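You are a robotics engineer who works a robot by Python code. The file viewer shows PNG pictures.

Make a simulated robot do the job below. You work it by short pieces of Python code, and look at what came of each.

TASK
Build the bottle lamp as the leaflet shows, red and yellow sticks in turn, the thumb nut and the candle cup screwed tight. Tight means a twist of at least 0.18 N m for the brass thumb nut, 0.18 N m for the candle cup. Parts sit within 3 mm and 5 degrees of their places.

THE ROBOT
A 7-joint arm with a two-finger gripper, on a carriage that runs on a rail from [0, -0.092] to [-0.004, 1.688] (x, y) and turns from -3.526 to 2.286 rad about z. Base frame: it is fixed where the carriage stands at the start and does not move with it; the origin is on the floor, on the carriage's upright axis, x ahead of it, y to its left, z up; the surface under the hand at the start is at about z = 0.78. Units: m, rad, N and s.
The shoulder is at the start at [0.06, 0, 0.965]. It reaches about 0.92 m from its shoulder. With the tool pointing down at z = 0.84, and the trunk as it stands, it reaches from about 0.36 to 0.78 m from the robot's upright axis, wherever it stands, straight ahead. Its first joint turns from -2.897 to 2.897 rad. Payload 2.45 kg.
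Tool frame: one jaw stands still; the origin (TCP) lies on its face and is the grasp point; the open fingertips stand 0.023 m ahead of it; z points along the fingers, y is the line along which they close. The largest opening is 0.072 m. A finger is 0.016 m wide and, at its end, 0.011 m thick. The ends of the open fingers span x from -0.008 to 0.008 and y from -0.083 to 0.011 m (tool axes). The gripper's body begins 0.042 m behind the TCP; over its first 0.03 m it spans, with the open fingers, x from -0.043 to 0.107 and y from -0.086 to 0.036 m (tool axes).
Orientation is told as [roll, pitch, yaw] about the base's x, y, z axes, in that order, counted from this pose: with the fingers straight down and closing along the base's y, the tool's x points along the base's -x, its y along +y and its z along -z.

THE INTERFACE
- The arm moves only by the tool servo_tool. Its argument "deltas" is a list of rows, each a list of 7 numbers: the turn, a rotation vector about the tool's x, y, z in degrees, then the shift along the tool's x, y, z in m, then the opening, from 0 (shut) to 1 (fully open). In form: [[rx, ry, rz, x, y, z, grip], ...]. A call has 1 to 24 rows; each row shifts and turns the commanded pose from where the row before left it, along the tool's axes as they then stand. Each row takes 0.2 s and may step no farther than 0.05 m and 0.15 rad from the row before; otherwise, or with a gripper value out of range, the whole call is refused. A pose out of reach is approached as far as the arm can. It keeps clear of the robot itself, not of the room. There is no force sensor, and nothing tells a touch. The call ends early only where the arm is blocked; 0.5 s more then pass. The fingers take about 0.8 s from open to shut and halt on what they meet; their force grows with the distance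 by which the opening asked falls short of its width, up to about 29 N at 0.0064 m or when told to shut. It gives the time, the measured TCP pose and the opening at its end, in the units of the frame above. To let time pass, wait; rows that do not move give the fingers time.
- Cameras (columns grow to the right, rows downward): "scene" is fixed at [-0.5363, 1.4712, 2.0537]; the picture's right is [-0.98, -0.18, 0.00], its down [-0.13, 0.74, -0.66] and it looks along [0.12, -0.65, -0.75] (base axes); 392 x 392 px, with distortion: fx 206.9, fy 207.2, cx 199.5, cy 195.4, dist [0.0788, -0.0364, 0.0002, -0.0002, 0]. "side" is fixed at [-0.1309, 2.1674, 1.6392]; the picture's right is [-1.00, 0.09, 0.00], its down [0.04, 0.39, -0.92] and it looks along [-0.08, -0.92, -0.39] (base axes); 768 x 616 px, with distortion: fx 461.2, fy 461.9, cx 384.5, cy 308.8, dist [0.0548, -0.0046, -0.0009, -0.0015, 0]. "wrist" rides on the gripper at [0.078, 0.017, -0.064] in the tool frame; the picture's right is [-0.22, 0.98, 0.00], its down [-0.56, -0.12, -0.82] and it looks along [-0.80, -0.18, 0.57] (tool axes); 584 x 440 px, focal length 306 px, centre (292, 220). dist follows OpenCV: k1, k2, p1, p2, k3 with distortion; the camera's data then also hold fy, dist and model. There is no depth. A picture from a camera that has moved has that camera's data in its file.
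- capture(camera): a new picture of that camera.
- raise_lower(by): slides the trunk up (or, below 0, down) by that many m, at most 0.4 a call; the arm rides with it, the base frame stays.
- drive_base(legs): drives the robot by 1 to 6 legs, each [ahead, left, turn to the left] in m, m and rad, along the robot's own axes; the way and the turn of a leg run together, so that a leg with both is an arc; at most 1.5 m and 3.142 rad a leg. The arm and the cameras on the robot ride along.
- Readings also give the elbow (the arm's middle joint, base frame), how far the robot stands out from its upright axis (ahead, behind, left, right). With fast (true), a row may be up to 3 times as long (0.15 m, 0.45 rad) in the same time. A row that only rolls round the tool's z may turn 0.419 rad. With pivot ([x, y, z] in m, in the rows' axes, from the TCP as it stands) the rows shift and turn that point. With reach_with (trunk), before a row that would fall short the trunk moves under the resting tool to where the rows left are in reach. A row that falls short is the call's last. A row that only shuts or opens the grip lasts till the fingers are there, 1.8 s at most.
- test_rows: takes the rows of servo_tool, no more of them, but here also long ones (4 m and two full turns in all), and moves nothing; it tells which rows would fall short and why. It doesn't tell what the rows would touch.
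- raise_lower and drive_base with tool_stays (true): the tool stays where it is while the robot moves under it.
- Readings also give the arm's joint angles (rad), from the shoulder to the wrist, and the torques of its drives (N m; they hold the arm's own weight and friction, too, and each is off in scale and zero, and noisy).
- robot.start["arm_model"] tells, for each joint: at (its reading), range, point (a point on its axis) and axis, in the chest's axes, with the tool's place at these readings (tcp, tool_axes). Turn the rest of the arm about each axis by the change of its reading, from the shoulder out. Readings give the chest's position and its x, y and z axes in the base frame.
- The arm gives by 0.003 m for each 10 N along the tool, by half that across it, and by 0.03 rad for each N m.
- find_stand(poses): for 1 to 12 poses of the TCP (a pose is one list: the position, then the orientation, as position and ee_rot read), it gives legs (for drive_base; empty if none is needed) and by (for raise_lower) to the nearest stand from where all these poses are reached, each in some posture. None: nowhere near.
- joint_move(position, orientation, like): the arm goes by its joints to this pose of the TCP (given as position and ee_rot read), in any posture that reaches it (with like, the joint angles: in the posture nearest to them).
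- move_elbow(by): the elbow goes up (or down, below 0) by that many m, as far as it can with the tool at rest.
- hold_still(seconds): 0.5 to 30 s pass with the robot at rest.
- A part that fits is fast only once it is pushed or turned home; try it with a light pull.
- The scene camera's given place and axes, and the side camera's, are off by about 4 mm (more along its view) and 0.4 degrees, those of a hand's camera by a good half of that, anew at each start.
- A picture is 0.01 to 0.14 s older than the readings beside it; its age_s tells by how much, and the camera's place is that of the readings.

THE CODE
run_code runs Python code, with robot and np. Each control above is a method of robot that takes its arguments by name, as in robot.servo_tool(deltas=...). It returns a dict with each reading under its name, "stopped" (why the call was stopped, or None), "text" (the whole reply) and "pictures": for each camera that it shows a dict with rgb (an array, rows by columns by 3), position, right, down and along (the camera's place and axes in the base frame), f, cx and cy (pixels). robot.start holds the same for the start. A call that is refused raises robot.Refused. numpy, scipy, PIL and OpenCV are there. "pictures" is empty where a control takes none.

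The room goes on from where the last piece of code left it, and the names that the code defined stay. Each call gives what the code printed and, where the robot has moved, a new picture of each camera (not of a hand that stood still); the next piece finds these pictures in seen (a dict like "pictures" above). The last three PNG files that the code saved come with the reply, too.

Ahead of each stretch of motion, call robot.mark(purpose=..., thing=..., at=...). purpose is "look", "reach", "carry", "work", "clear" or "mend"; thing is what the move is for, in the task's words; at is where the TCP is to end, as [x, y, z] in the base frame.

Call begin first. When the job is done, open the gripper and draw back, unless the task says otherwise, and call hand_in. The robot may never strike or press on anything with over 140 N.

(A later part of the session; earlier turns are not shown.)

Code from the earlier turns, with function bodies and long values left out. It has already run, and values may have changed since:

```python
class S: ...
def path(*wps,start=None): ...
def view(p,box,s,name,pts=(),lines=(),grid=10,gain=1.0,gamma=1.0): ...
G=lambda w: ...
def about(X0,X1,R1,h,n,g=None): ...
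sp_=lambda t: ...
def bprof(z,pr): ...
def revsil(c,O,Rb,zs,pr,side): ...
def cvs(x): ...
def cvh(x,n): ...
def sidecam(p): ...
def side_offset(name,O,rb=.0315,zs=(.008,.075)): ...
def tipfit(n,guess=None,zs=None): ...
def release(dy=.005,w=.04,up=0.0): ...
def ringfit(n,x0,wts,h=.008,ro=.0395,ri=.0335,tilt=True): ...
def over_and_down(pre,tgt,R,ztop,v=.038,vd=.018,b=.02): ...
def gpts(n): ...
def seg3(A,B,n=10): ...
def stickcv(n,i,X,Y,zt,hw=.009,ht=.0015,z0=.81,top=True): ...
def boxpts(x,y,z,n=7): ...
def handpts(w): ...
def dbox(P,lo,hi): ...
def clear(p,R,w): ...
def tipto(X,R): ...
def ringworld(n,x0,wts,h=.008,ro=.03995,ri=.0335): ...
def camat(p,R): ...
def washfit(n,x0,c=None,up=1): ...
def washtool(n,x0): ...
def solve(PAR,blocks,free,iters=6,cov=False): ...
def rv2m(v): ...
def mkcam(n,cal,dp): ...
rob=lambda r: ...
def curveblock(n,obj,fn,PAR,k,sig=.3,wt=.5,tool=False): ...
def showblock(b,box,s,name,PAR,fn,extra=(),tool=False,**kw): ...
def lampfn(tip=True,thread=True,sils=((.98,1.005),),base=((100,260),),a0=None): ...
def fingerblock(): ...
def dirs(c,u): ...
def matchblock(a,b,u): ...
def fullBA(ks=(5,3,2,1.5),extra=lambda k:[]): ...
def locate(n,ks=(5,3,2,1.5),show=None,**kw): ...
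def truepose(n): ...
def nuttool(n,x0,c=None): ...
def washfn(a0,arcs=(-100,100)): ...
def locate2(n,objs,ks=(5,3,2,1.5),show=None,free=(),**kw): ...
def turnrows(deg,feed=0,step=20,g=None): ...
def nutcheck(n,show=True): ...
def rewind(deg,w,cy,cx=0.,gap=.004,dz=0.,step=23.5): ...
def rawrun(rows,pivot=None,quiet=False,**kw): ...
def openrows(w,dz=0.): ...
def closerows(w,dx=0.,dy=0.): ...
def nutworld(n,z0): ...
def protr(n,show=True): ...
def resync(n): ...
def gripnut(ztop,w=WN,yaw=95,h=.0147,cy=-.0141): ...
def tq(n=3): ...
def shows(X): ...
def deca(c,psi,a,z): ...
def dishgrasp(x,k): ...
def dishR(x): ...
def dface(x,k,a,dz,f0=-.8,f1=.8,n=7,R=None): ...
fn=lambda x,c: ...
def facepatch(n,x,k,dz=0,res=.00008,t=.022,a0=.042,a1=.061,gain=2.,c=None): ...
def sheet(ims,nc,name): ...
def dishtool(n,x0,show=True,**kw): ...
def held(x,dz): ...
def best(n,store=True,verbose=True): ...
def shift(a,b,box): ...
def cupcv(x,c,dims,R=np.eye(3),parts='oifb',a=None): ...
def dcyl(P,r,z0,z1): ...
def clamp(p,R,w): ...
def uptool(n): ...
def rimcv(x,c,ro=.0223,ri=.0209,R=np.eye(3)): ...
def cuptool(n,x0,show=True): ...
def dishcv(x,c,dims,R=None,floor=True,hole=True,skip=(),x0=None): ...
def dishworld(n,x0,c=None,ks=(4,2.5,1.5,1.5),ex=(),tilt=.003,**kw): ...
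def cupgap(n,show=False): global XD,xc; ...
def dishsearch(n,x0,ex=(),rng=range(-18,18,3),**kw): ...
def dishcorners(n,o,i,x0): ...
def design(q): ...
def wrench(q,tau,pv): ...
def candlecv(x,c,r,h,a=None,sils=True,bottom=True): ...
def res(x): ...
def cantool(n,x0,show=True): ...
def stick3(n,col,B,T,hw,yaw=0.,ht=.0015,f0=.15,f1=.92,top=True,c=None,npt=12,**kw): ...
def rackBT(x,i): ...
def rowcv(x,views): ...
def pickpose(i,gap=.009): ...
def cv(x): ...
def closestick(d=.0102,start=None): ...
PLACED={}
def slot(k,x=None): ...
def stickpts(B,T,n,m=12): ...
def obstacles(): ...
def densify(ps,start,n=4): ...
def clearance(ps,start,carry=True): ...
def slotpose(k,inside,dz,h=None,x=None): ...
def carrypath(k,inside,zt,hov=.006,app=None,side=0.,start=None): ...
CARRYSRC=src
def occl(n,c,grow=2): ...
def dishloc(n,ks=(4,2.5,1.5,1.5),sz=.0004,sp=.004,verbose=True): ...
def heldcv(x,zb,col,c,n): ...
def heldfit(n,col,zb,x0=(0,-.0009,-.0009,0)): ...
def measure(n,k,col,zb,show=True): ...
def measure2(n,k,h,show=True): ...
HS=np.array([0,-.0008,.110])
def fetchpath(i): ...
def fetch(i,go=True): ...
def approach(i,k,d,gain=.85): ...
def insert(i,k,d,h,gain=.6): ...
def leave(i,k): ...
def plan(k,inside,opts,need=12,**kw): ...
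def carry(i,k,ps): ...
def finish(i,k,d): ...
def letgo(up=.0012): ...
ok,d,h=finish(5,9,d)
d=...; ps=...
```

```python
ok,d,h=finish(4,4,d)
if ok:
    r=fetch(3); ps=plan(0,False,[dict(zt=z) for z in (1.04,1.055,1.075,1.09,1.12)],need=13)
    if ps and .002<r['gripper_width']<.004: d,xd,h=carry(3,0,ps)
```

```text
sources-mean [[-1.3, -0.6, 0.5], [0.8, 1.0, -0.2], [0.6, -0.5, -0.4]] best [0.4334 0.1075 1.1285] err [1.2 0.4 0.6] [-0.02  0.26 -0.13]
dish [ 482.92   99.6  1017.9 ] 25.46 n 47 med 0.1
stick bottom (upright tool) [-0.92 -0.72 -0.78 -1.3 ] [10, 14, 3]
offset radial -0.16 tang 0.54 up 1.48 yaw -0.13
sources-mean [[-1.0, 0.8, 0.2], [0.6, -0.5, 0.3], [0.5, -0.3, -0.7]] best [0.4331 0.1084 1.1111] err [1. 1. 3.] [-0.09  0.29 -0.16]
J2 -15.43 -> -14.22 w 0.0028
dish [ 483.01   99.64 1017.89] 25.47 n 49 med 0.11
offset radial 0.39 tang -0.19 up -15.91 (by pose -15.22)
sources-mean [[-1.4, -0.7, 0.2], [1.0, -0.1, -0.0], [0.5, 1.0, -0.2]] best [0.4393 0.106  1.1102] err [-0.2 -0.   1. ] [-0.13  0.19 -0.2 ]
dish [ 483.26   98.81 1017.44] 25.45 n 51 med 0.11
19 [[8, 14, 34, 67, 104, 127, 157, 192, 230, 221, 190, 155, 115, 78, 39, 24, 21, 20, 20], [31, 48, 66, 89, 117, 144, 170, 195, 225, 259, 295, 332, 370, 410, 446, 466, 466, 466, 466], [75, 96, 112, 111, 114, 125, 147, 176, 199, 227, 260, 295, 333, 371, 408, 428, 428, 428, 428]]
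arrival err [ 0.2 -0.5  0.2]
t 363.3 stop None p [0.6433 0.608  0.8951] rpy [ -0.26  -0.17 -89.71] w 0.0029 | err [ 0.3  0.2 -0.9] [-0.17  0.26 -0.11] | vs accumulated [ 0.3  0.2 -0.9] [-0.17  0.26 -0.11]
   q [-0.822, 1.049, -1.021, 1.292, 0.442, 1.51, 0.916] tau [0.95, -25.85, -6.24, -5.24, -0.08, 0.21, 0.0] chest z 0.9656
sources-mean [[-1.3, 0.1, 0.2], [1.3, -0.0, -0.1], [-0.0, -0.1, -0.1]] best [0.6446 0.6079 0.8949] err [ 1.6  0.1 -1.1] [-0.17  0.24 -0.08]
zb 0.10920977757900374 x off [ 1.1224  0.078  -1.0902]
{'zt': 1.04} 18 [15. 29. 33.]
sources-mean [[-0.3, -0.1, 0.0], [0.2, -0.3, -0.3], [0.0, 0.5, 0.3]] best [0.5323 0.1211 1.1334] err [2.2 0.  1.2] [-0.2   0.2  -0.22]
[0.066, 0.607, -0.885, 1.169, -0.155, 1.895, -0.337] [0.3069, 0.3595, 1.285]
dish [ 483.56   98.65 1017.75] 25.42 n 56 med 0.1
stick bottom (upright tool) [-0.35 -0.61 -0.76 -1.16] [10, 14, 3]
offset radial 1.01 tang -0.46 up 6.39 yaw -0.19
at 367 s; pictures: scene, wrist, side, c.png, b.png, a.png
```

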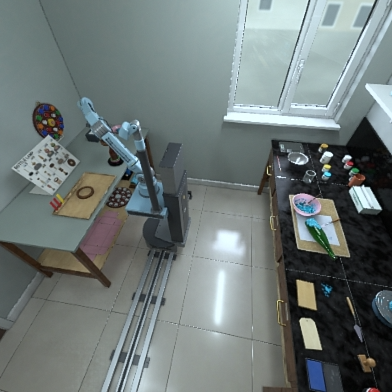

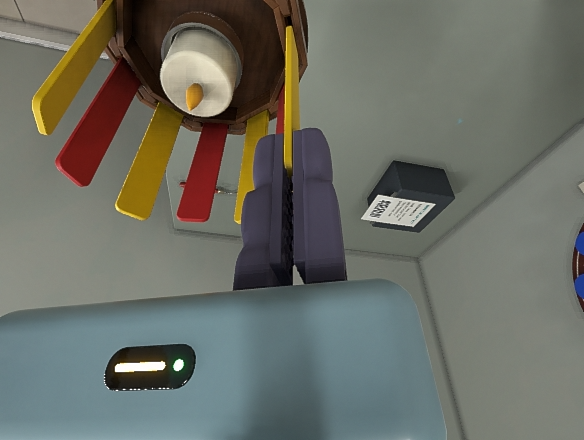

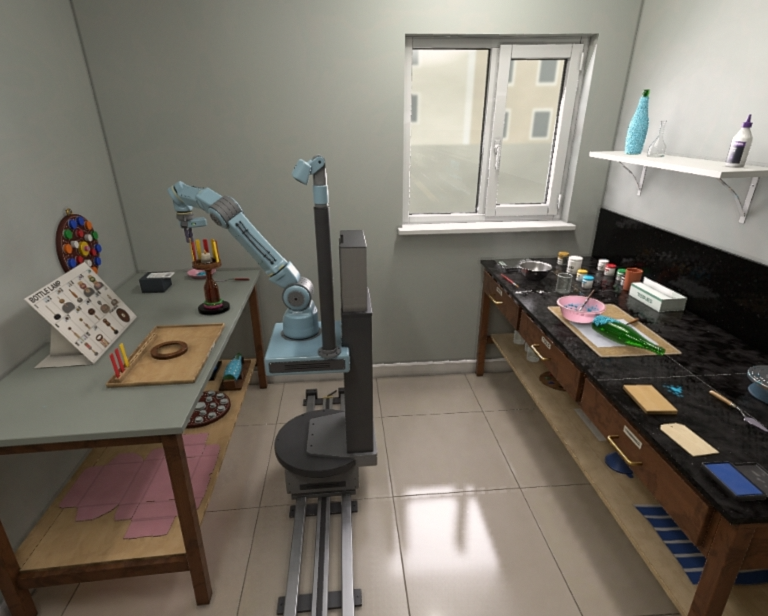

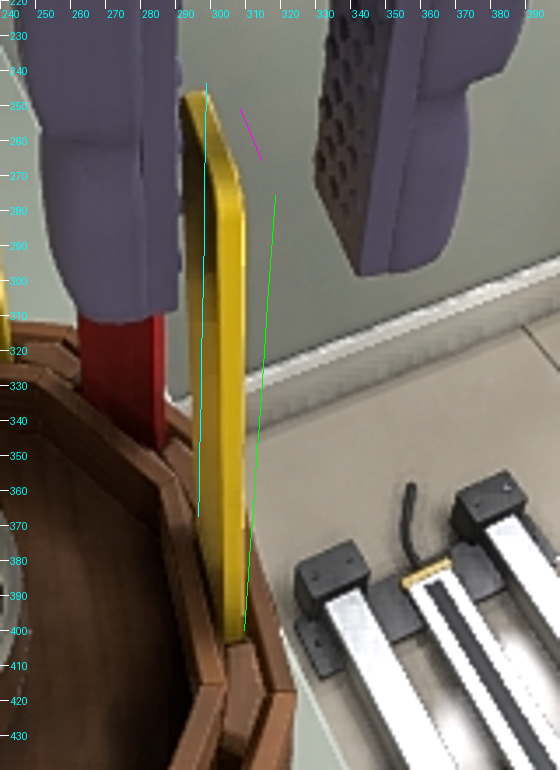

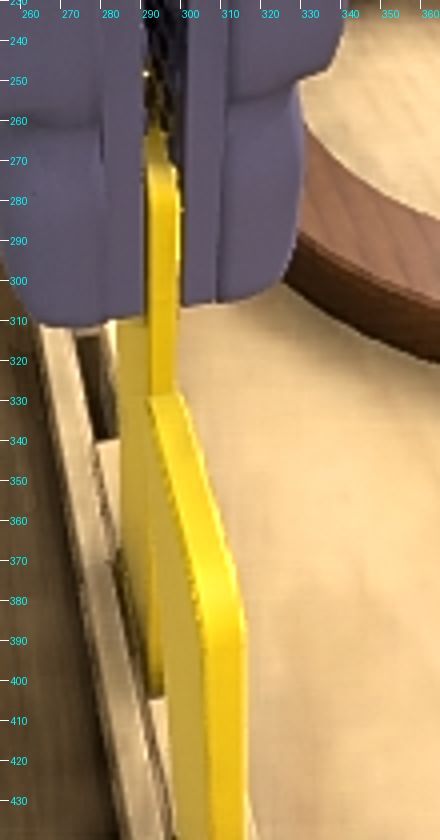

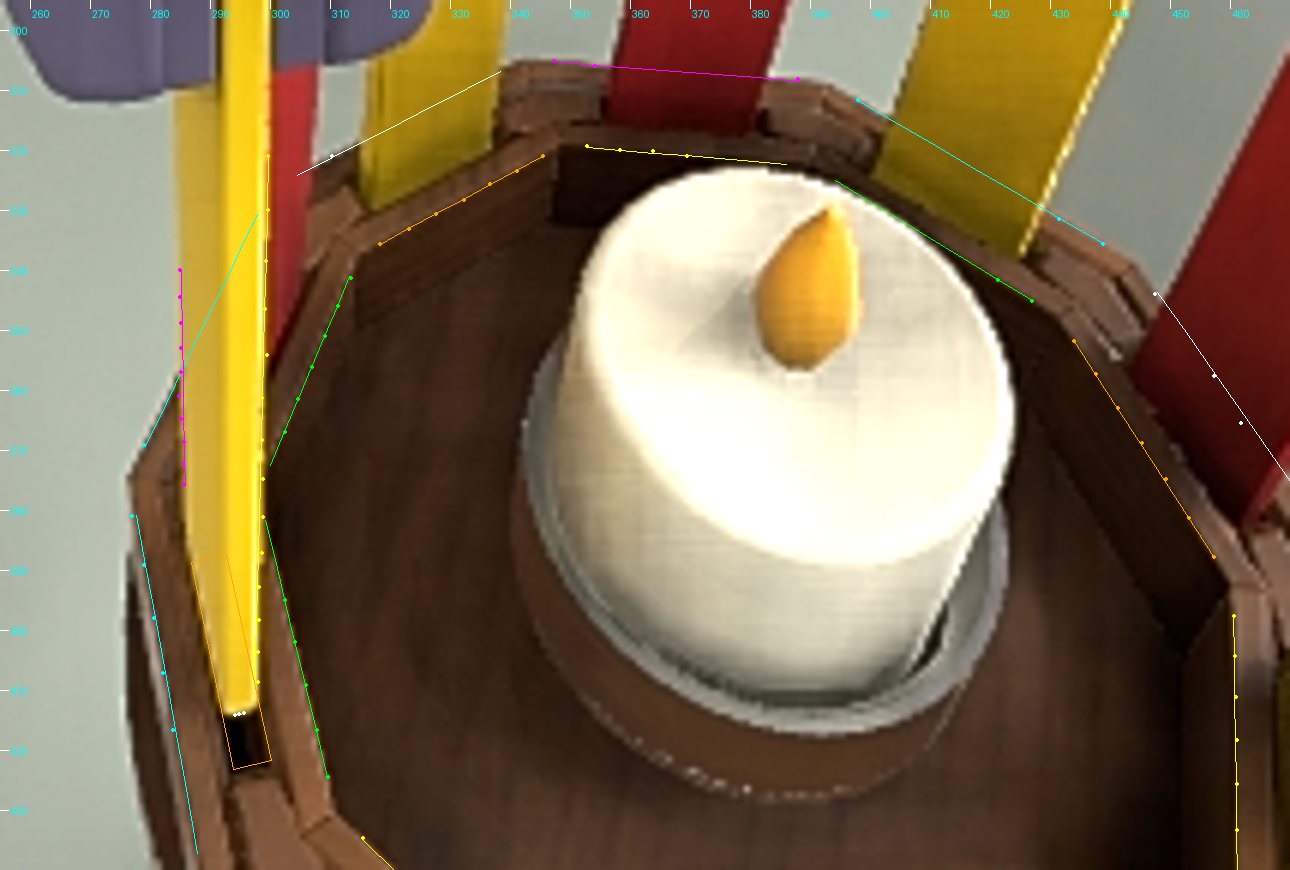

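```python
ok,d,h=finish(3,0,d)
if ok:
    r=fetch(1); ps=plan(3,True,[dict(zt=z,app=100) for z in (1.04,1.055,1.075,1.09,1.12)],need=13,side=.028)
    if ps:
        cl=clearance(ps,(S.p,S.R,S.g))*1000; print(cl[:28,0].round(0))
        for p,R,g in ps[:6]: print((p+R@HS).round(3))
```

```text
sources-mean [[-1.3, -1.1, 0.3], [0.9, 0.9, -0.1], [0.6, 0.3, -0.2]] best [0.5303 0.1212 1.1288] err [1.3 0.1 1.5] [-0.16  0.22 -0.16]
dish [ 483.09   99.18 1017.35] 25.43 n 49 med 0.1
stick bottom (upright tool) [-0.27 -0.55 -0.81 -1.05] [10, 14, 3]
offset radial -0.45 tang -0.27 up 2.26 yaw -0.15
sources-mean [[-0.9, -0.2, 0.4], [0.5, -0.2, 0.2], [0.5, 0.5, -0.7]] best [0.5308 0.1216 1.1114] err [1.6 0.3 4.7] [-0.24  0.07 -0.23]
J2 -20.0 -> -17.14 w 0.0029
dish [ 483.8    99.27 1018.3 ] 25.42 n 51 med 0.19
offset radial -0.29 tang -0.11 up -16.14 (by pose -15.04)
sources-mean [[-1.2, -0.2, -0.1], [1.2, 0.1, 0.1], [-0.0, 0.2, -0.0]] best [0.5374 0.1259 1.1078] err [ 1.4  1.4 -0.1] [-0.02  0.21 -0.22]
dish [ 484.05   99.48 1017.63] 25.37 n 50 med 0.16
20 [[8, 11, 28, 55, 92, 118, 150, 186, 224, 210, 174, 137, 104, 78, 63, 39, 24, 21, 20, 20], [28, 47, 73, 99, 125, 154, 180, 211, 246, 283, 321, 360, 400, 440, 479, 516, 535, 535, 535, 535], [73, 95, 108, 107, 113, 133, 161, 190, 218, 251, 286, 324, 363, 402, 441, 477, 496, 496, 496, 496]]
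arrival err [ 2.2 -0.4 -1.5]
t 376.2 stop None p [0.6416 0.678  0.8967] rpy [  0.1   -0.36 -89.69] w 0.0028 | err [ 0.2 -1.5  0.7] [-0.36 -0.11 -0.09] | vs accumulated [ 0.2 -1.5  0.7] [-0.36 -0.11 -0.09]
   q [-0.878, 1.1, -1.023, 1.154, 0.426, 1.58, 1.044] tau [0.75, -27.29, -6.24, -4.72, -0.06, 0.14, -0.03] chest z 0.9653
sources-mean [[-1.3, -0.0, 1.5], [1.2, 0.2, -1.2], [0.1, -0.1, -0.4]] best [0.6429 0.678  0.8952] err [ 1.4 -1.4 -0.8] [-0.34 -0.14 -0.14]
zb 0.10947253816772662 x off [-0.0369 -1.4288 -0.8275]
{'zt': 1.04, 'app': 100} 20 [15. 29. 38.]
[ 18.  18.  18.  18.  18.  18.  18.  18.  20.  23.  27.  31.  32.  34.  39.  43.  46.  49.  52.  56.  62.  68.  75.  82.  90.  99. 108. 117.]
[0.641 0.679 0.798]
[0.64  0.679 0.818]
[0.619 0.679 0.852]
[0.603 0.651 0.871]
[0.59  0.615 0.885]
[0.577 0.579 0.898]
at 376 s; pictures: scene, wrist, side, a.png, c.png, b.png
```

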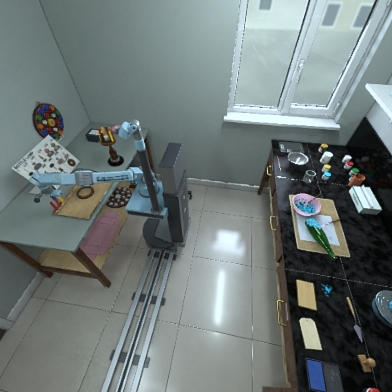

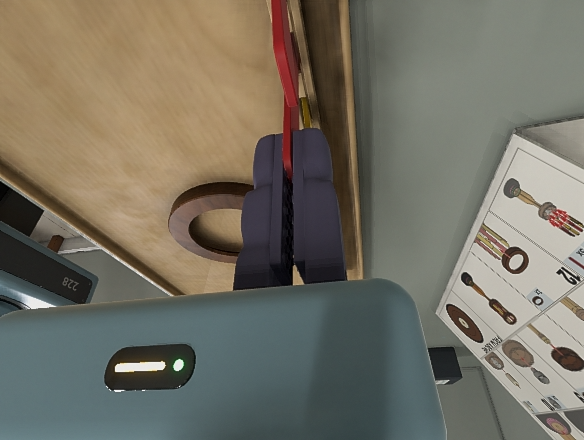

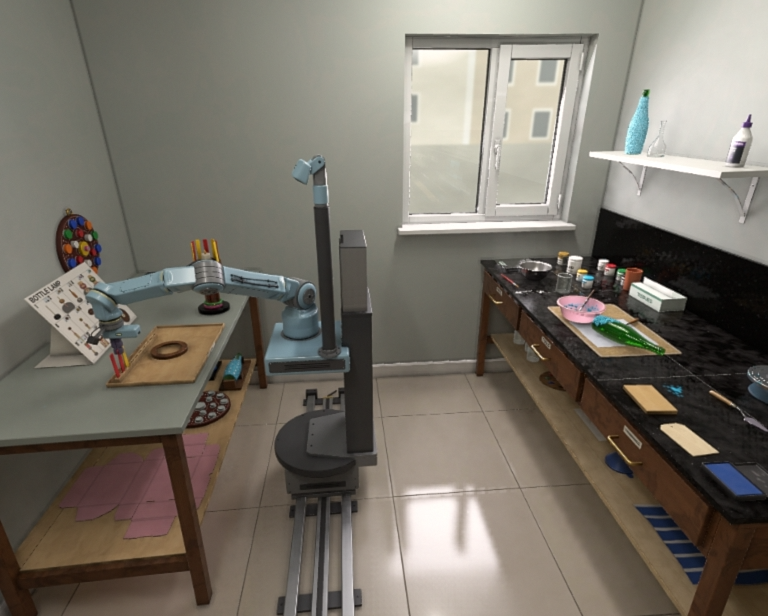

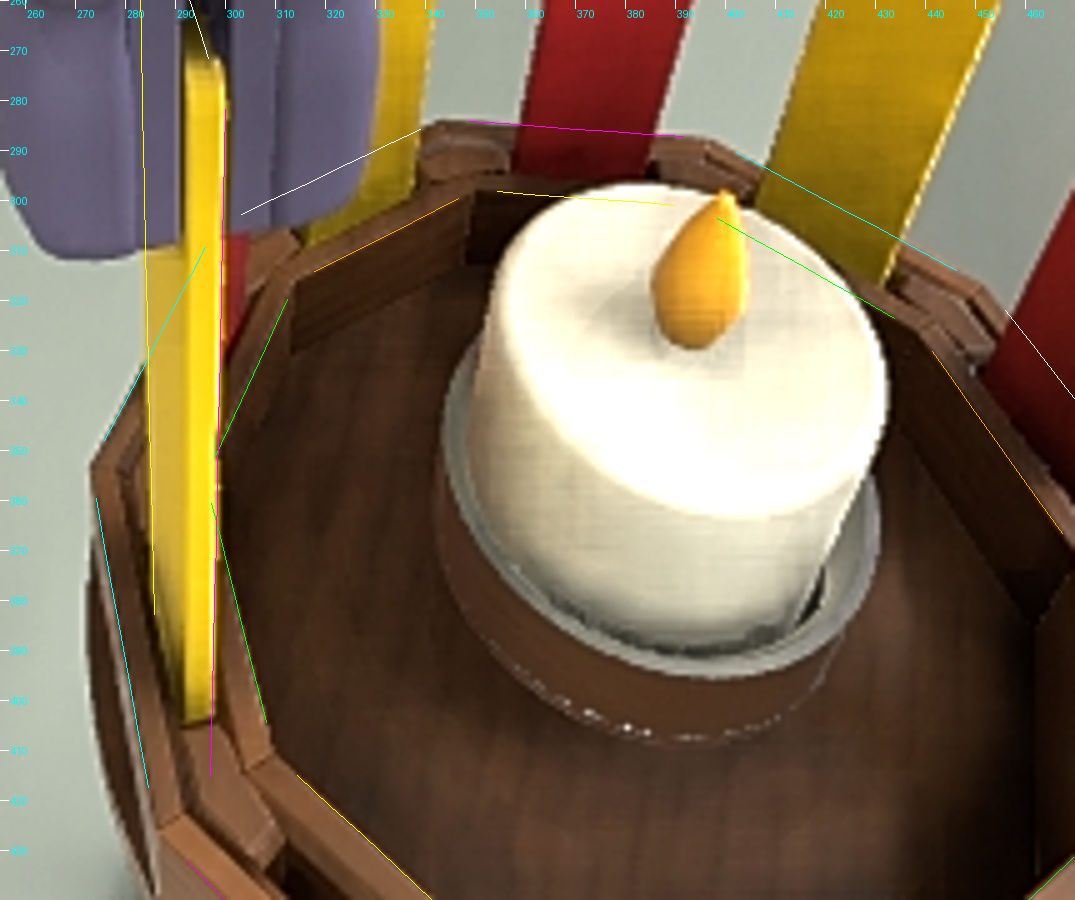

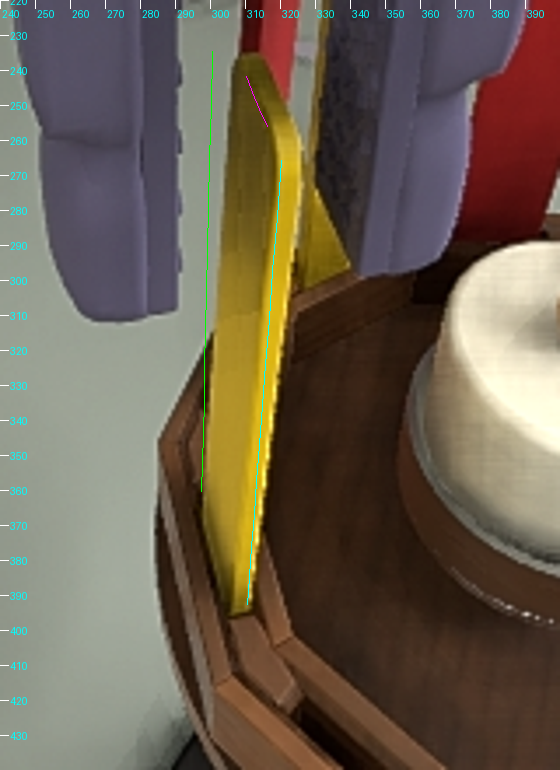

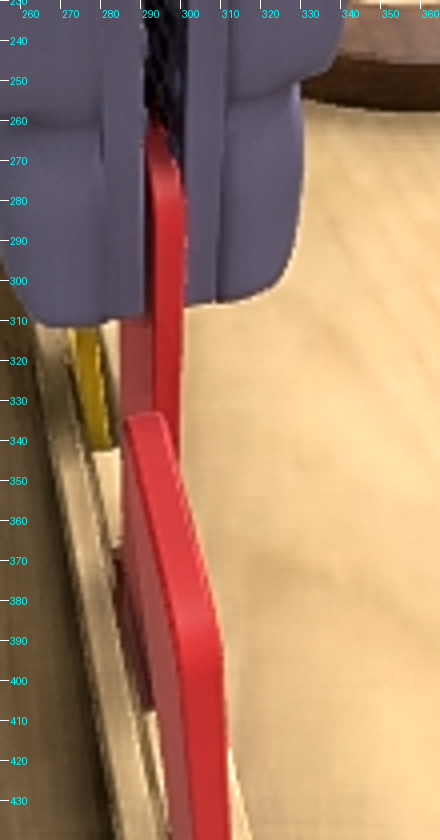

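```python
exec(CARRYSRC.replace("[0,0,.035],b=.01","[0,0,.05],b=.01").replace("[-side,0,.075]","[-side,0,.088]"))
ps=plan(3,True,[dict(zt=z,app=100) for z in (1.04,1.055)],need=13,side=.028)
for p,R,g in ps[:5]: print((p+R@HS).round(3))
if ps: d,xd,h=carry(1,3,ps)
```

```text
{'zt': 1.04, 'app': 100} 20 [15. 29. 39.]
[0.641 0.679 0.798]
[0.641 0.679 0.818]
[0.627 0.679 0.855]
[0.606 0.661 0.88 ]
[0.593 0.625 0.893]
sources-mean [[-1.4, 0.4, -0.5], [0.6, -0.9, 0.6], [1.1, 0.7, -0.2]] best [0.4505 0.1349 1.1326] err [ 2.6 -0.5  0.4] [-0.29  0.34 -0.05]
[-0.227, 0.564, -1.326, 1.497, -0.031, 1.815, 0.717] [0.286, 0.4158, 1.305]
dish [ 483.38   99.05 1018.1 ] 25.48 n 52 med 0.1
stick bottom (upright tool) [-1.62 -0.97 -0.72 -1.69] [9, 14, 3]
offset radial -1.85 tang -1.62 up 5.01 yaw -0.08
at 381 s; pictures: scene, wrist, side, a.png
```

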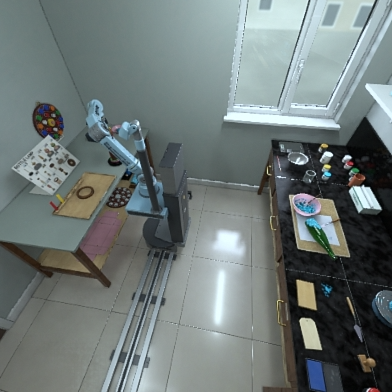

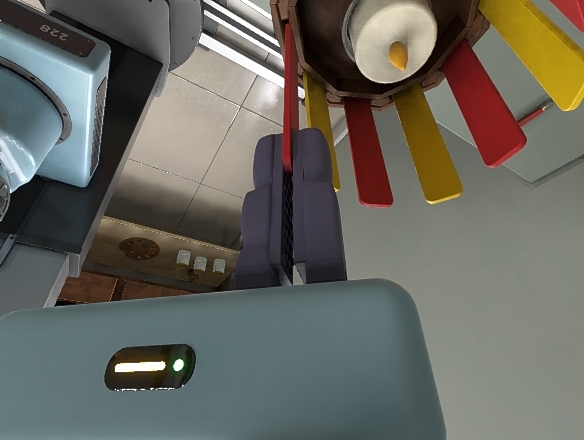

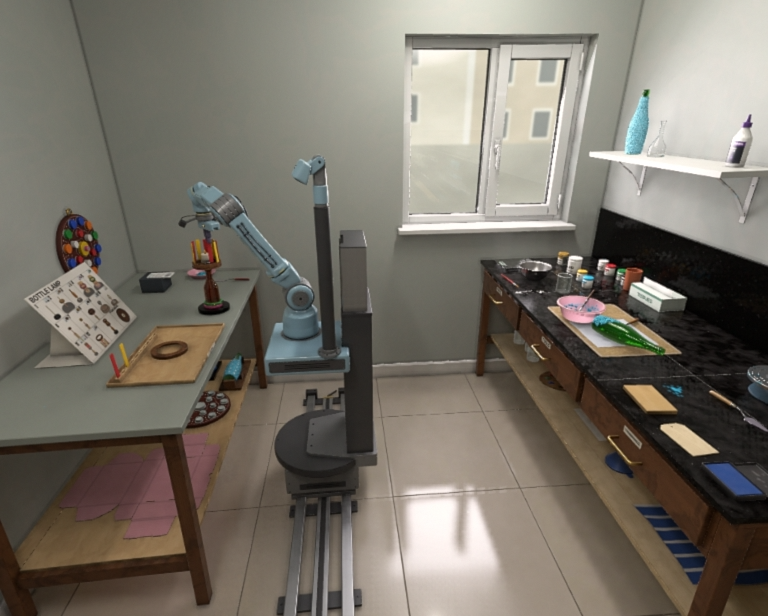

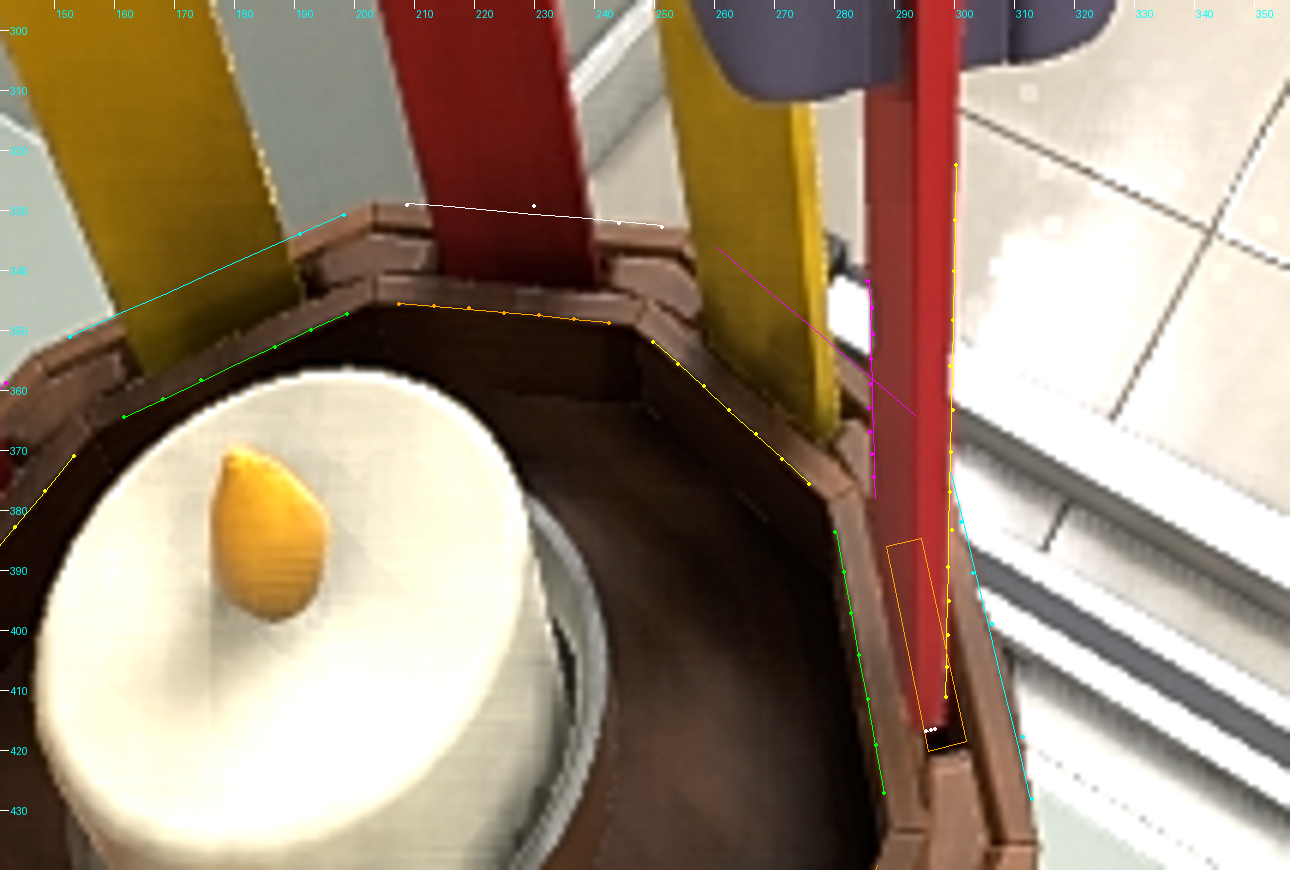

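```python
ok,d,h=finish(1,3,d)
if ok:
    r=fetch(2); ps=plan(2,True,[dict(zt=z,app=82) for z in (1.04,1.055,1.075,1.09,1.12)],need=13)
    if ps and .002<r['gripper_width']<.004: d,xd,h=carry(2,2,ps)
```

```text
sources-mean [[-0.8, 0.5, 0.7], [0.4, -0.6, -0.5], [0.5, 0.2, -0.3]] best [0.4475 0.1362 1.13  ] err [1.6 0.6 1.3] [-0.26  0.29 -0.17]
dish [ 483.21   99.11 1018.03] 25.43 n 43 med 0.09
stick bottom (upright tool) [-1.55 -0.89 -0.75 -1.58] [10, 14, 3]
offset radial 0.93 tang -0.39 up 2.48 yaw -0.15
sources-mean [[-0.9, 0.2, 0.1], [0.9, 0.1, -0.1], [0.1, -0.3, 0.1]] best [0.4477 0.1362 1.1102] err [1.7 1.2 2.4] [-0.49  0.27 -0.11]
J2 -16.16 -> -14.09 w 0.0028
dish [ 483.72   99.47 1017.61] 25.5 n 46 med 0.11
offset radial 0.53 tang 0.26 up -16.87 (by pose -16.45)
sources-mean [[-0.8, -0.6, 0.3], [0.5, 0.3, -0.7], [0.4, 0.4, 0.5]] best [0.4526 0.13   1.1102] err [1.4 0.5 1.2] [-0.17  0.32 -0.16]
dish [ 483.49   98.62 1018.12] 25.42 n 55 med 0.1
20 [[7, 11, 30, 58, 94, 113, 137, 169, 205, 243, 227, 195, 166, 138, 99, 64, 56, 55, 55, 49], [31, 49, 72, 97, 123, 151, 176, 203, 235, 270, 305, 340, 375, 412, 449, 483, 500, 500, 500, 500], [74, 95, 111, 110, 115, 130, 155, 185, 209, 239, 271, 304, 338, 374, 410, 444, 462, 462, 462, 462]]
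arrival err [-0.5 -1.  -1.3]
t 390.0 stop None p [0.6425 0.6433 0.8978] rpy [ -0.12  -0.39 -89.83] w 0.0025 | err [-0.6 -0.3  1.8] [-0.39  0.12 -0.23] | vs accumulated [-0.6 -0.3  1.8] [-0.39  0.12 -0.23]
   q [-0.848, 1.068, -1.009, 1.222, 0.422, 1.541, 0.99] tau [0.47, -25.92, -5.93, -5.08, -0.13, 0.12, -0.1] chest z 0.9655
sources-mean [[-0.8, 0.2, 0.8], [-0.0, -0.8, 0.2], [1.1, 0.7, -1.2]] best [0.6433 0.6431 0.897 ] err [ 0.2 -0.6  1. ] [-0.36  0.14 -0.19]
zb 0.11129126168963455 x off [ 0.1182 -0.564   0.9913]
{'zt': 1.04, 'app': 82} 18 [15. 29. 43.]
sources-mean [[-0.8, 0.7, -0.4], [0.4, -0.6, 0.4], [0.4, -0.1, -0.0]] best [0.478  0.1484 1.1331] err [ 1.7 -0.5  0.9] [ 0.02  0.1  -0.1 ]
[-0.253, 0.684, -1.445, 1.436, 0.042, 1.948, 1.243] [0.3223, 0.431, 1.2781]
dish [ 484.05   98.8  1018.42] 25.47 n 51 med 0.1
stick bottom (upright tool) [-0.08 -0.92 -0.78 -0.33] [10, 14, 3]
offset radial -0.56 tang -0.31 up 3.35 yaw -0.12
at 394 s; pictures: scene, wrist, side, c.png, b.png, a.png
```

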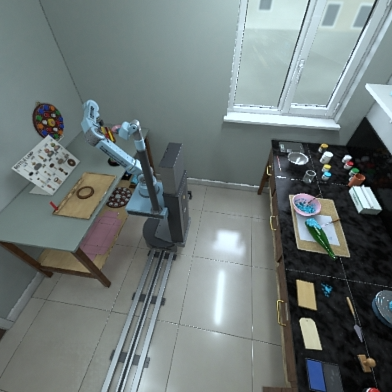

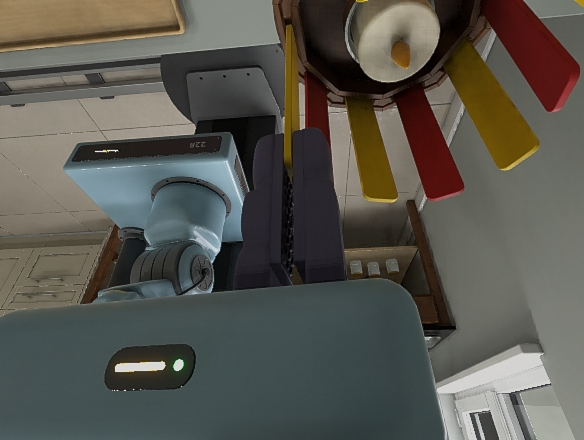

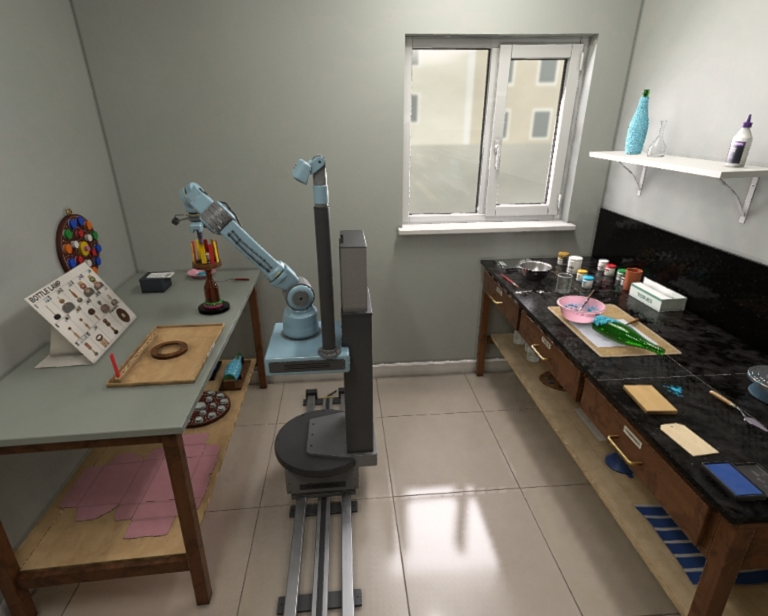

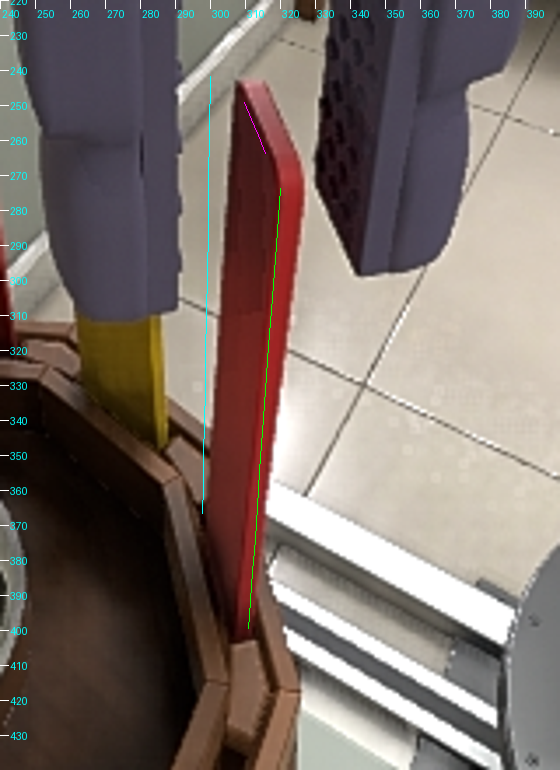

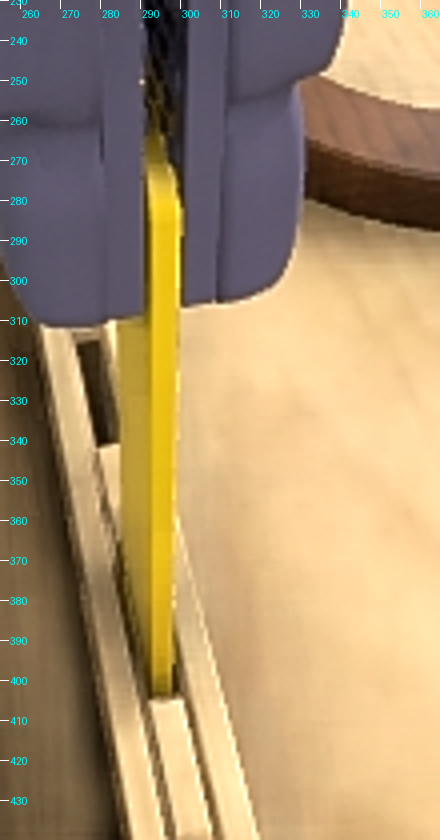

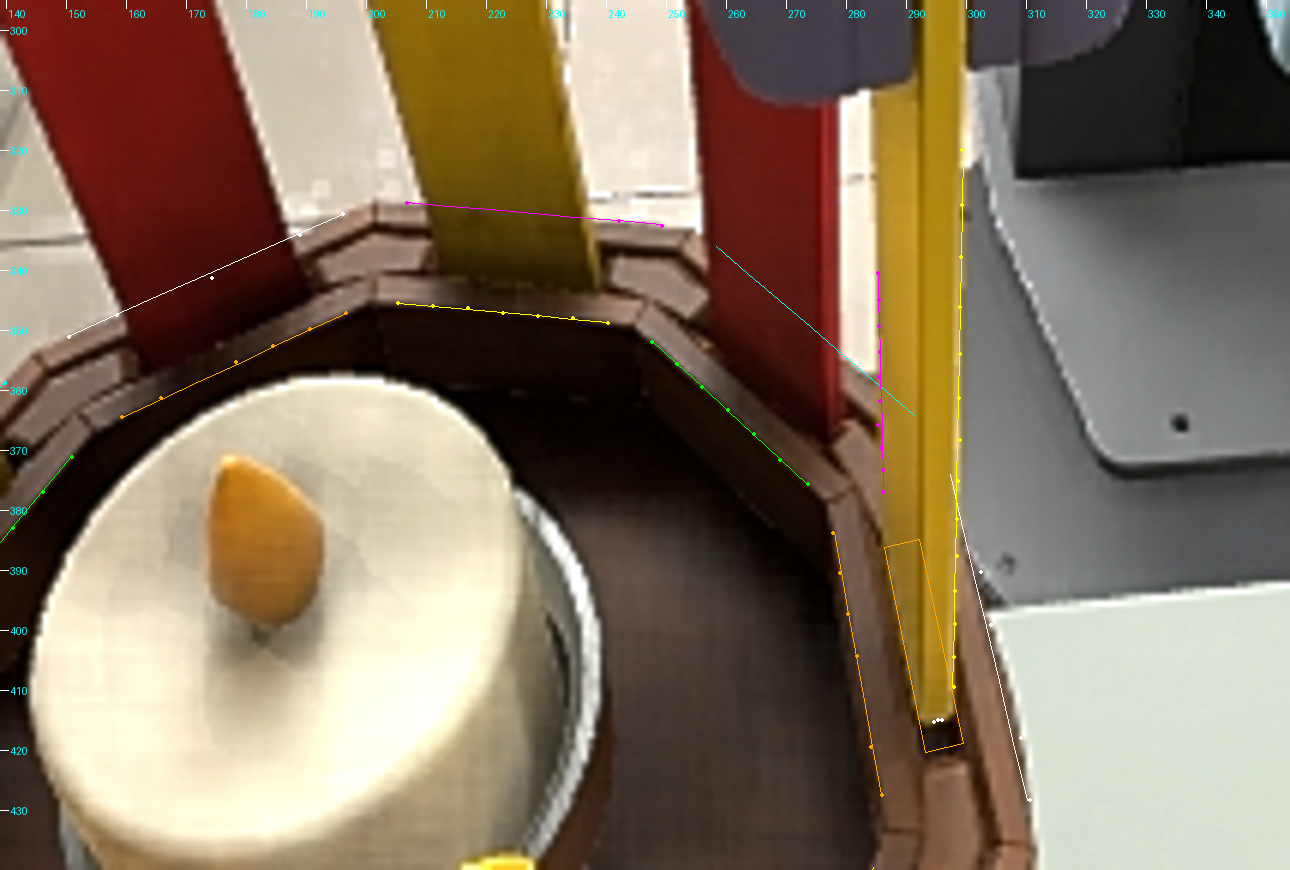

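```python
d,xd=insert(2,2,d+[0,0,.0005],h)
if -.0188<d[2]<-.0148:
    leave(2,2)
    r=fetch(0); ps=plan(1,False,[dict(zt=z,app=63) for z in (1.04,1.055,1.075,1.09,1.12)],need=13)
    if ps and .002<r['gripper_width']<.004: d,xd,h=carry(0,1,ps)
```

```text
sources-mean [[-0.9, 0.7, -0.2], [0.7, -0.1, 0.4], [0.2, -0.7, -0.2]] best [0.4775 0.1496 1.1117] err [1.5 0.5 1.8] [ 0.04  0.06 -0.06]
J2 -17.79 -> -15.63 w 0.0025
dish [ 484.11   99.16 1017.86] 25.5 n 47 med 0.1
offset radial 0.42 tang -0.01 up -17.41 (by pose -16.75)
sources-mean [[-0.3, 0.9, -0.2], [-0.0, 0.1, 0.6], [0.4, -1.2, -0.6]] best [0.4779 0.1431 1.1131] err [1.  1.3 1.9] [-0.08  0.11 -0.11]
dish [ 483.53   99.17 1018.26] 25.42 n 54 med 0.1
22 [[8, 14, 29, 29, 43, 77, 104, 132, 166, 205, 244, 286, 327, 368, 408, 448, 486, 522, 541, 541, 541, 541], [32, 51, 70, 80, 99, 125, 157, 185, 213, 246, 282, 320, 359, 399, 439, 477, 515, 550, 569, 569, 569, 569], [76, 98, 114, 113, 112, 117, 135, 162, 194, 220, 252, 286, 323, 362, 401, 439, 477, 512, 531, 531, 531, 531]]
arrival err [0.5 0.5 0.8]
t 403.0 stop None p [0.6423 0.7149 0.8963] rpy [ -0.1   -0.04 -89.49] w 0.003 | err [ 0.2 -0.4  0.3] [-0.05  0.1   0.11] | vs accumulated [ 0.2 -0.4  0.3] [-0.05  0.1   0.11]
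   q [-0.874, 1.121, -0.984, 1.04, 0.387, 1.625, 1.126] tau [1.05, -27.69, -5.56, -4.81, -0.14, 0.06, -0.02] chest z 0.9649
sources-mean [[-0.9, 0.3, -0.1], [0.1, -0.3, -0.2], [1.1, 0.1, 0.4]] best [0.6432 0.7146 0.8964] err [ 1.1 -0.6  0.4] [-0.04  0.1   0.1 ]
zb 0.11069275392219924 x off [ 0.5305 -0.6478  0.3928]
{'zt': 1.04, 'app': 63} 20 [15. 29. 44.]
sources-mean [[-0.2, 0.2, 0.1], [0.1, -0.3, -0.1], [0.2, 0.0, -0.0]] best [0.5111 0.1456 1.1344] err [3.3 1.  2.2] [-0.1   0.21  0.24]
[0.04, 0.489, -0.775, 1.307, -0.223, 1.784, -0.846] [0.274, 0.3692, 1.3108]
dish [ 482.82   99.37 1017.52] 25.39 n 51 med 0.1
stick bottom (upright tool) [-0.85 -0.63 -0.59 -1.35] [10, 14, 3]
offset radial 1.61 tang -1.62 up 6.23 yaw 0.30
at 407 s; pictures: scene, wrist, side, c.png, b.png, a.png
```

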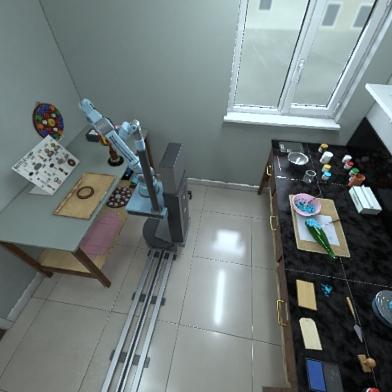

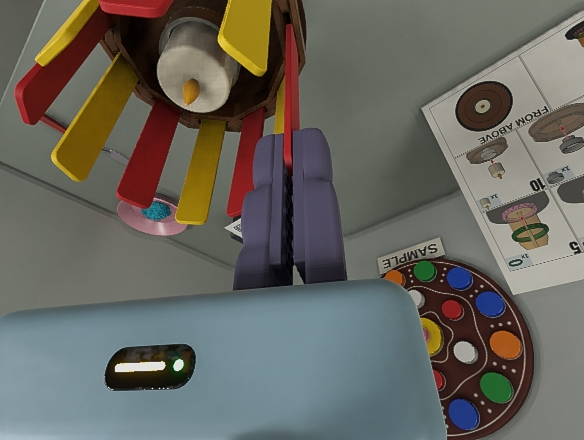

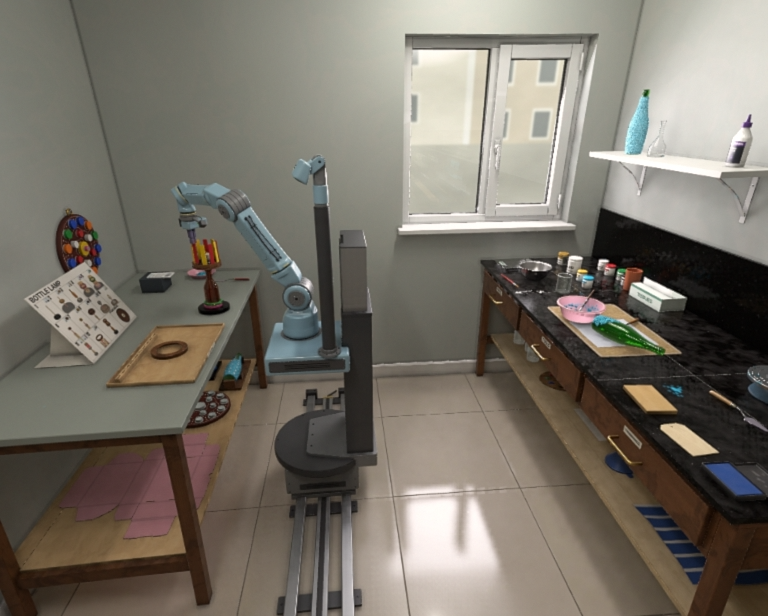

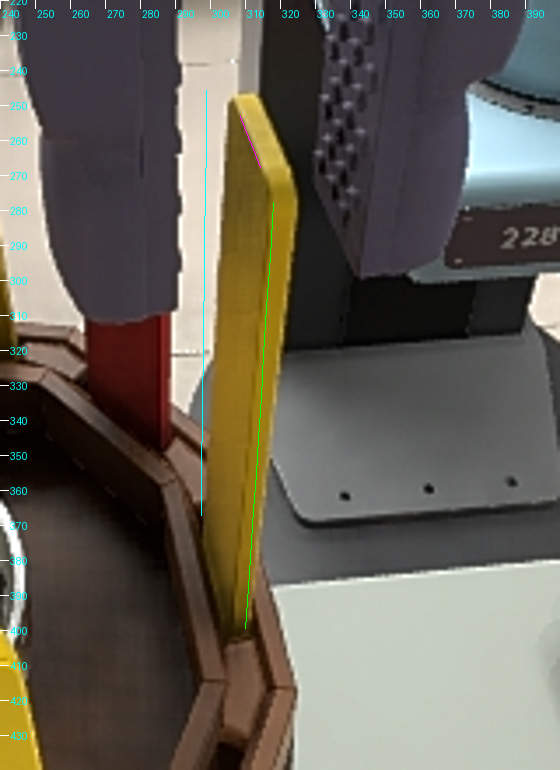

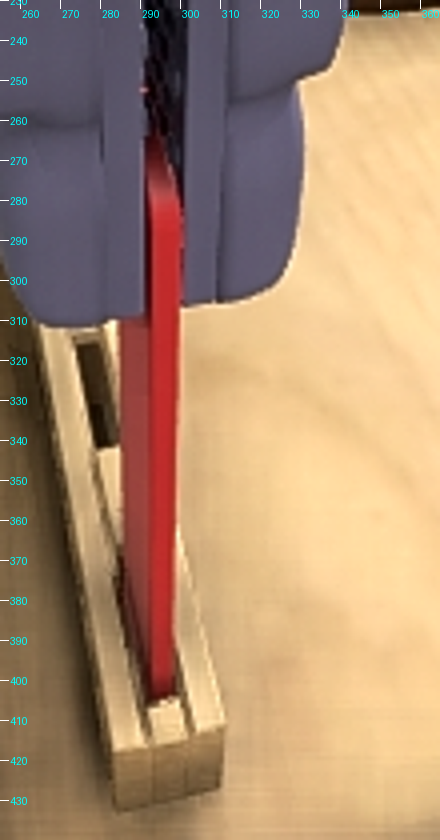

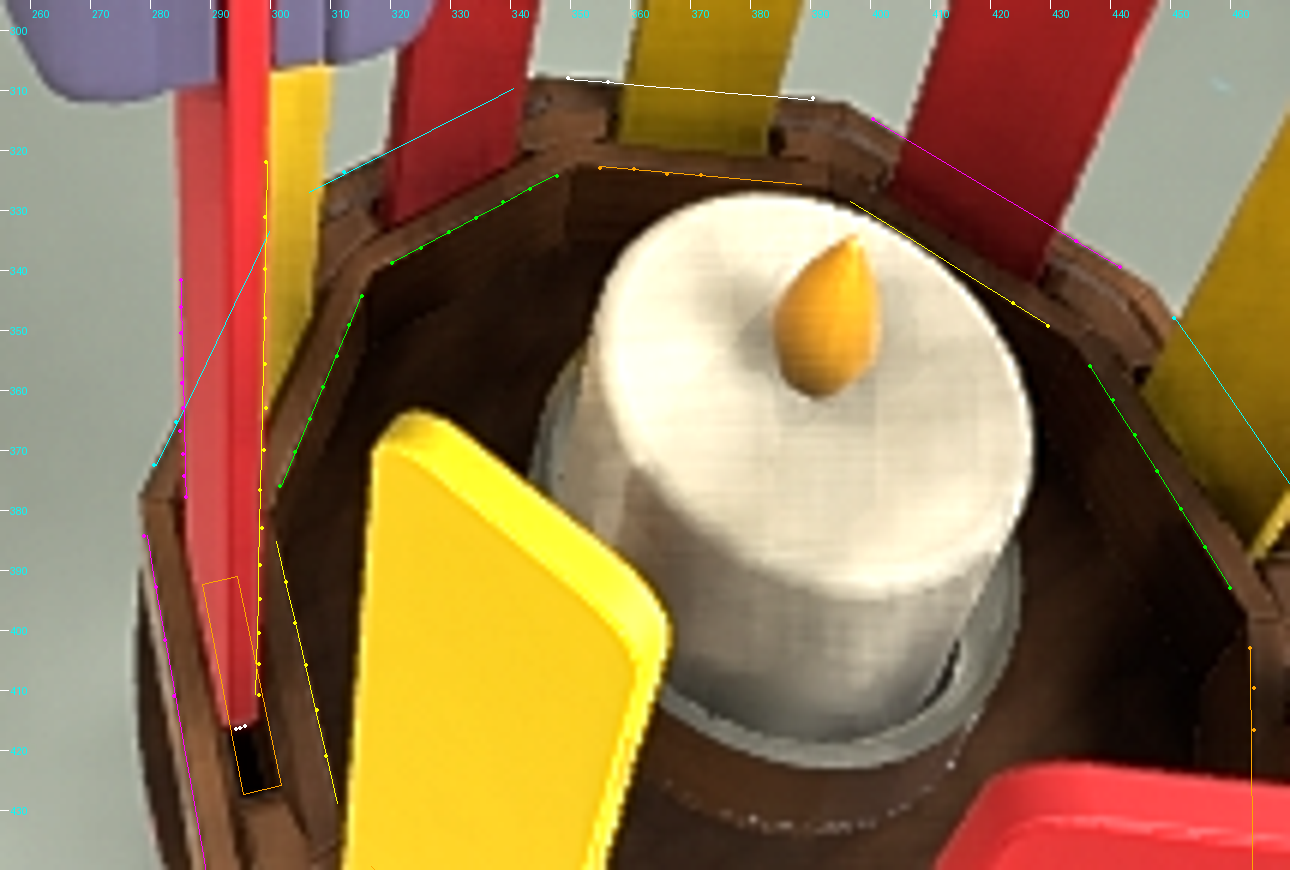

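```python
ok,d,h=finish(0,1,d); print(ok,PLACED)
shows([.548,.5147,.799])
view('s6b',(340,280,584,440),5.5,'a.png',gain=1.6)
view('h1',(455,165,584,305),8,'b.png',gain=2.2)
```

```text
sources-mean [[-0.2, -0.9, 0.2], [0.6, 0.7, -0.1], [-0.5, 0.2, -0.2]] best [0.5091 0.1445 1.1296] err [3.2 0.5 2.1] [-0.12  0.25  0.22]
dish [ 483.08   98.9  1017.77] 25.42 n 45 med 0.1
stick bottom (upright tool) [-0.75 -0.6  -0.66 -1.37] [10, 14, 3]
offset radial -0.05 tang -0.01 up 1.13 yaw 0.25
sources-mean [[-0.0, 0.1, -0.9], [0.1, 0.1, 0.9], [-0.2, -0.2, -0.0]] best [0.5088 0.1437 1.1128] err [ 2.8 -0.3  4.9] [0.02 0.17 0.22]
J2 -18.15 -> -14.84 w 0.0032
dish [ 483.29   98.95 1018.12] 25.45 n 30 med 0.11
offset radial -0.73 tang 0.08 up -15.99 (by pose -15.07)
sources-mean [[0.3, -1.0, -0.1], [-0.4, 0.9, 0.3], [0.1, 0.2, -0.3]] best [0.5129 0.1501 1.111 ] err [ 3.4 -0.5  1.8] [-0.09  0.02  0.21]
dish [ 483.05   99.83 1018.2 ] 25.42 n 30 med 0.12
True {6: 'Y', 8: 'Y', 7: 'R', 5: 'R', 9: 'R', 4: 'Y', 0: 'Y', 3: 'R', 2: 'Y', 1: 'R'}
t1 [356. 371.] 0.307 [0.446 0.588 1.079] True
b4 [ 13. 404.] 0.636 [0.402 0.1   1.258] False
b5 [  8. 398.] 0.627 [0.401 0.099 1.245] False
p1 [ 91. 267.] 0.216 [0.435 0.381 0.925] False
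p2 [ 41. 206.] 0.197 [0.438 0.374 0.882] False
g1 [512. 166.] 0.31 [0.779 0.65  0.956] False
n1 [487. 259.] 0.228 [0.365 0.475 0.929] False
n3 [303. 202.] 0.59 [0.464 0.021 1.11 ] True
n4 [303. 199.] 0.59 [0.464 0.018 1.105] True
n6 [321. 198.] 0.588 [0.471 0.017 1.101] True
n7 [306. 196.] 0.59 [0.459 0.017 1.102] True
n8 [304. 188.] 0.578 [0.465 0.019 1.083] True
n10 [324. 190.] 0.577 [0.472 0.017 1.081] False
n11 [308. 189.] 0.581 [0.457 0.017 1.083] True
n12 [322. 187.] 0.578 [0.47  0.017 1.083] False
n13 [305. 187.] 0.578 [0.458 0.019 1.083] True
n14 [321. 190.] 0.578 [0.47  0.017 1.082] False
n15 [306. 189.] 0.579 [0.458 0.017 1.081] True
h1 [571. 219.] 0.286 [0.495 0.767 0.922] True
c3 [315. 210.] 0.606 [0.456 0.016 1.131] True
c4 [314. 205.] 0.603 [0.456 0.013 1.121] True
c5 [314. 204.] 0.6 [0.457 0.014 1.117] True
c6 [315. 204.] 0.6 [0.456 0.014 1.117] True
c8 [325. 204.] 0.599 [0.462 0.013 1.115] True
c9 [310. 202.] 0.6 [0.449 0.015 1.115] True
c11 [312. 203.] 0.6 [0.447 0.015 1.116] True
S8a [435. 195.] 1.976 [-0.128  2.172  1.637] False
S8b [435. 195.] 1.976 [-0.128  2.172  1.637] False
s6b [470. 377.] 0.21 [0.66  0.58  0.964] True
s5b [432. 324.] 0.223 [0.66  0.615 0.964] True
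s4b [404. 282.] 0.242 [0.661 0.651 0.964] True
s3b [381. 250.] 0.265 [0.661 0.688 0.964] True
s2b [363. 228.] 0.29 [0.659 0.724 0.966] True
at 411 s; pictures: scene, wrist, side, c.png, a.png, b.png
```

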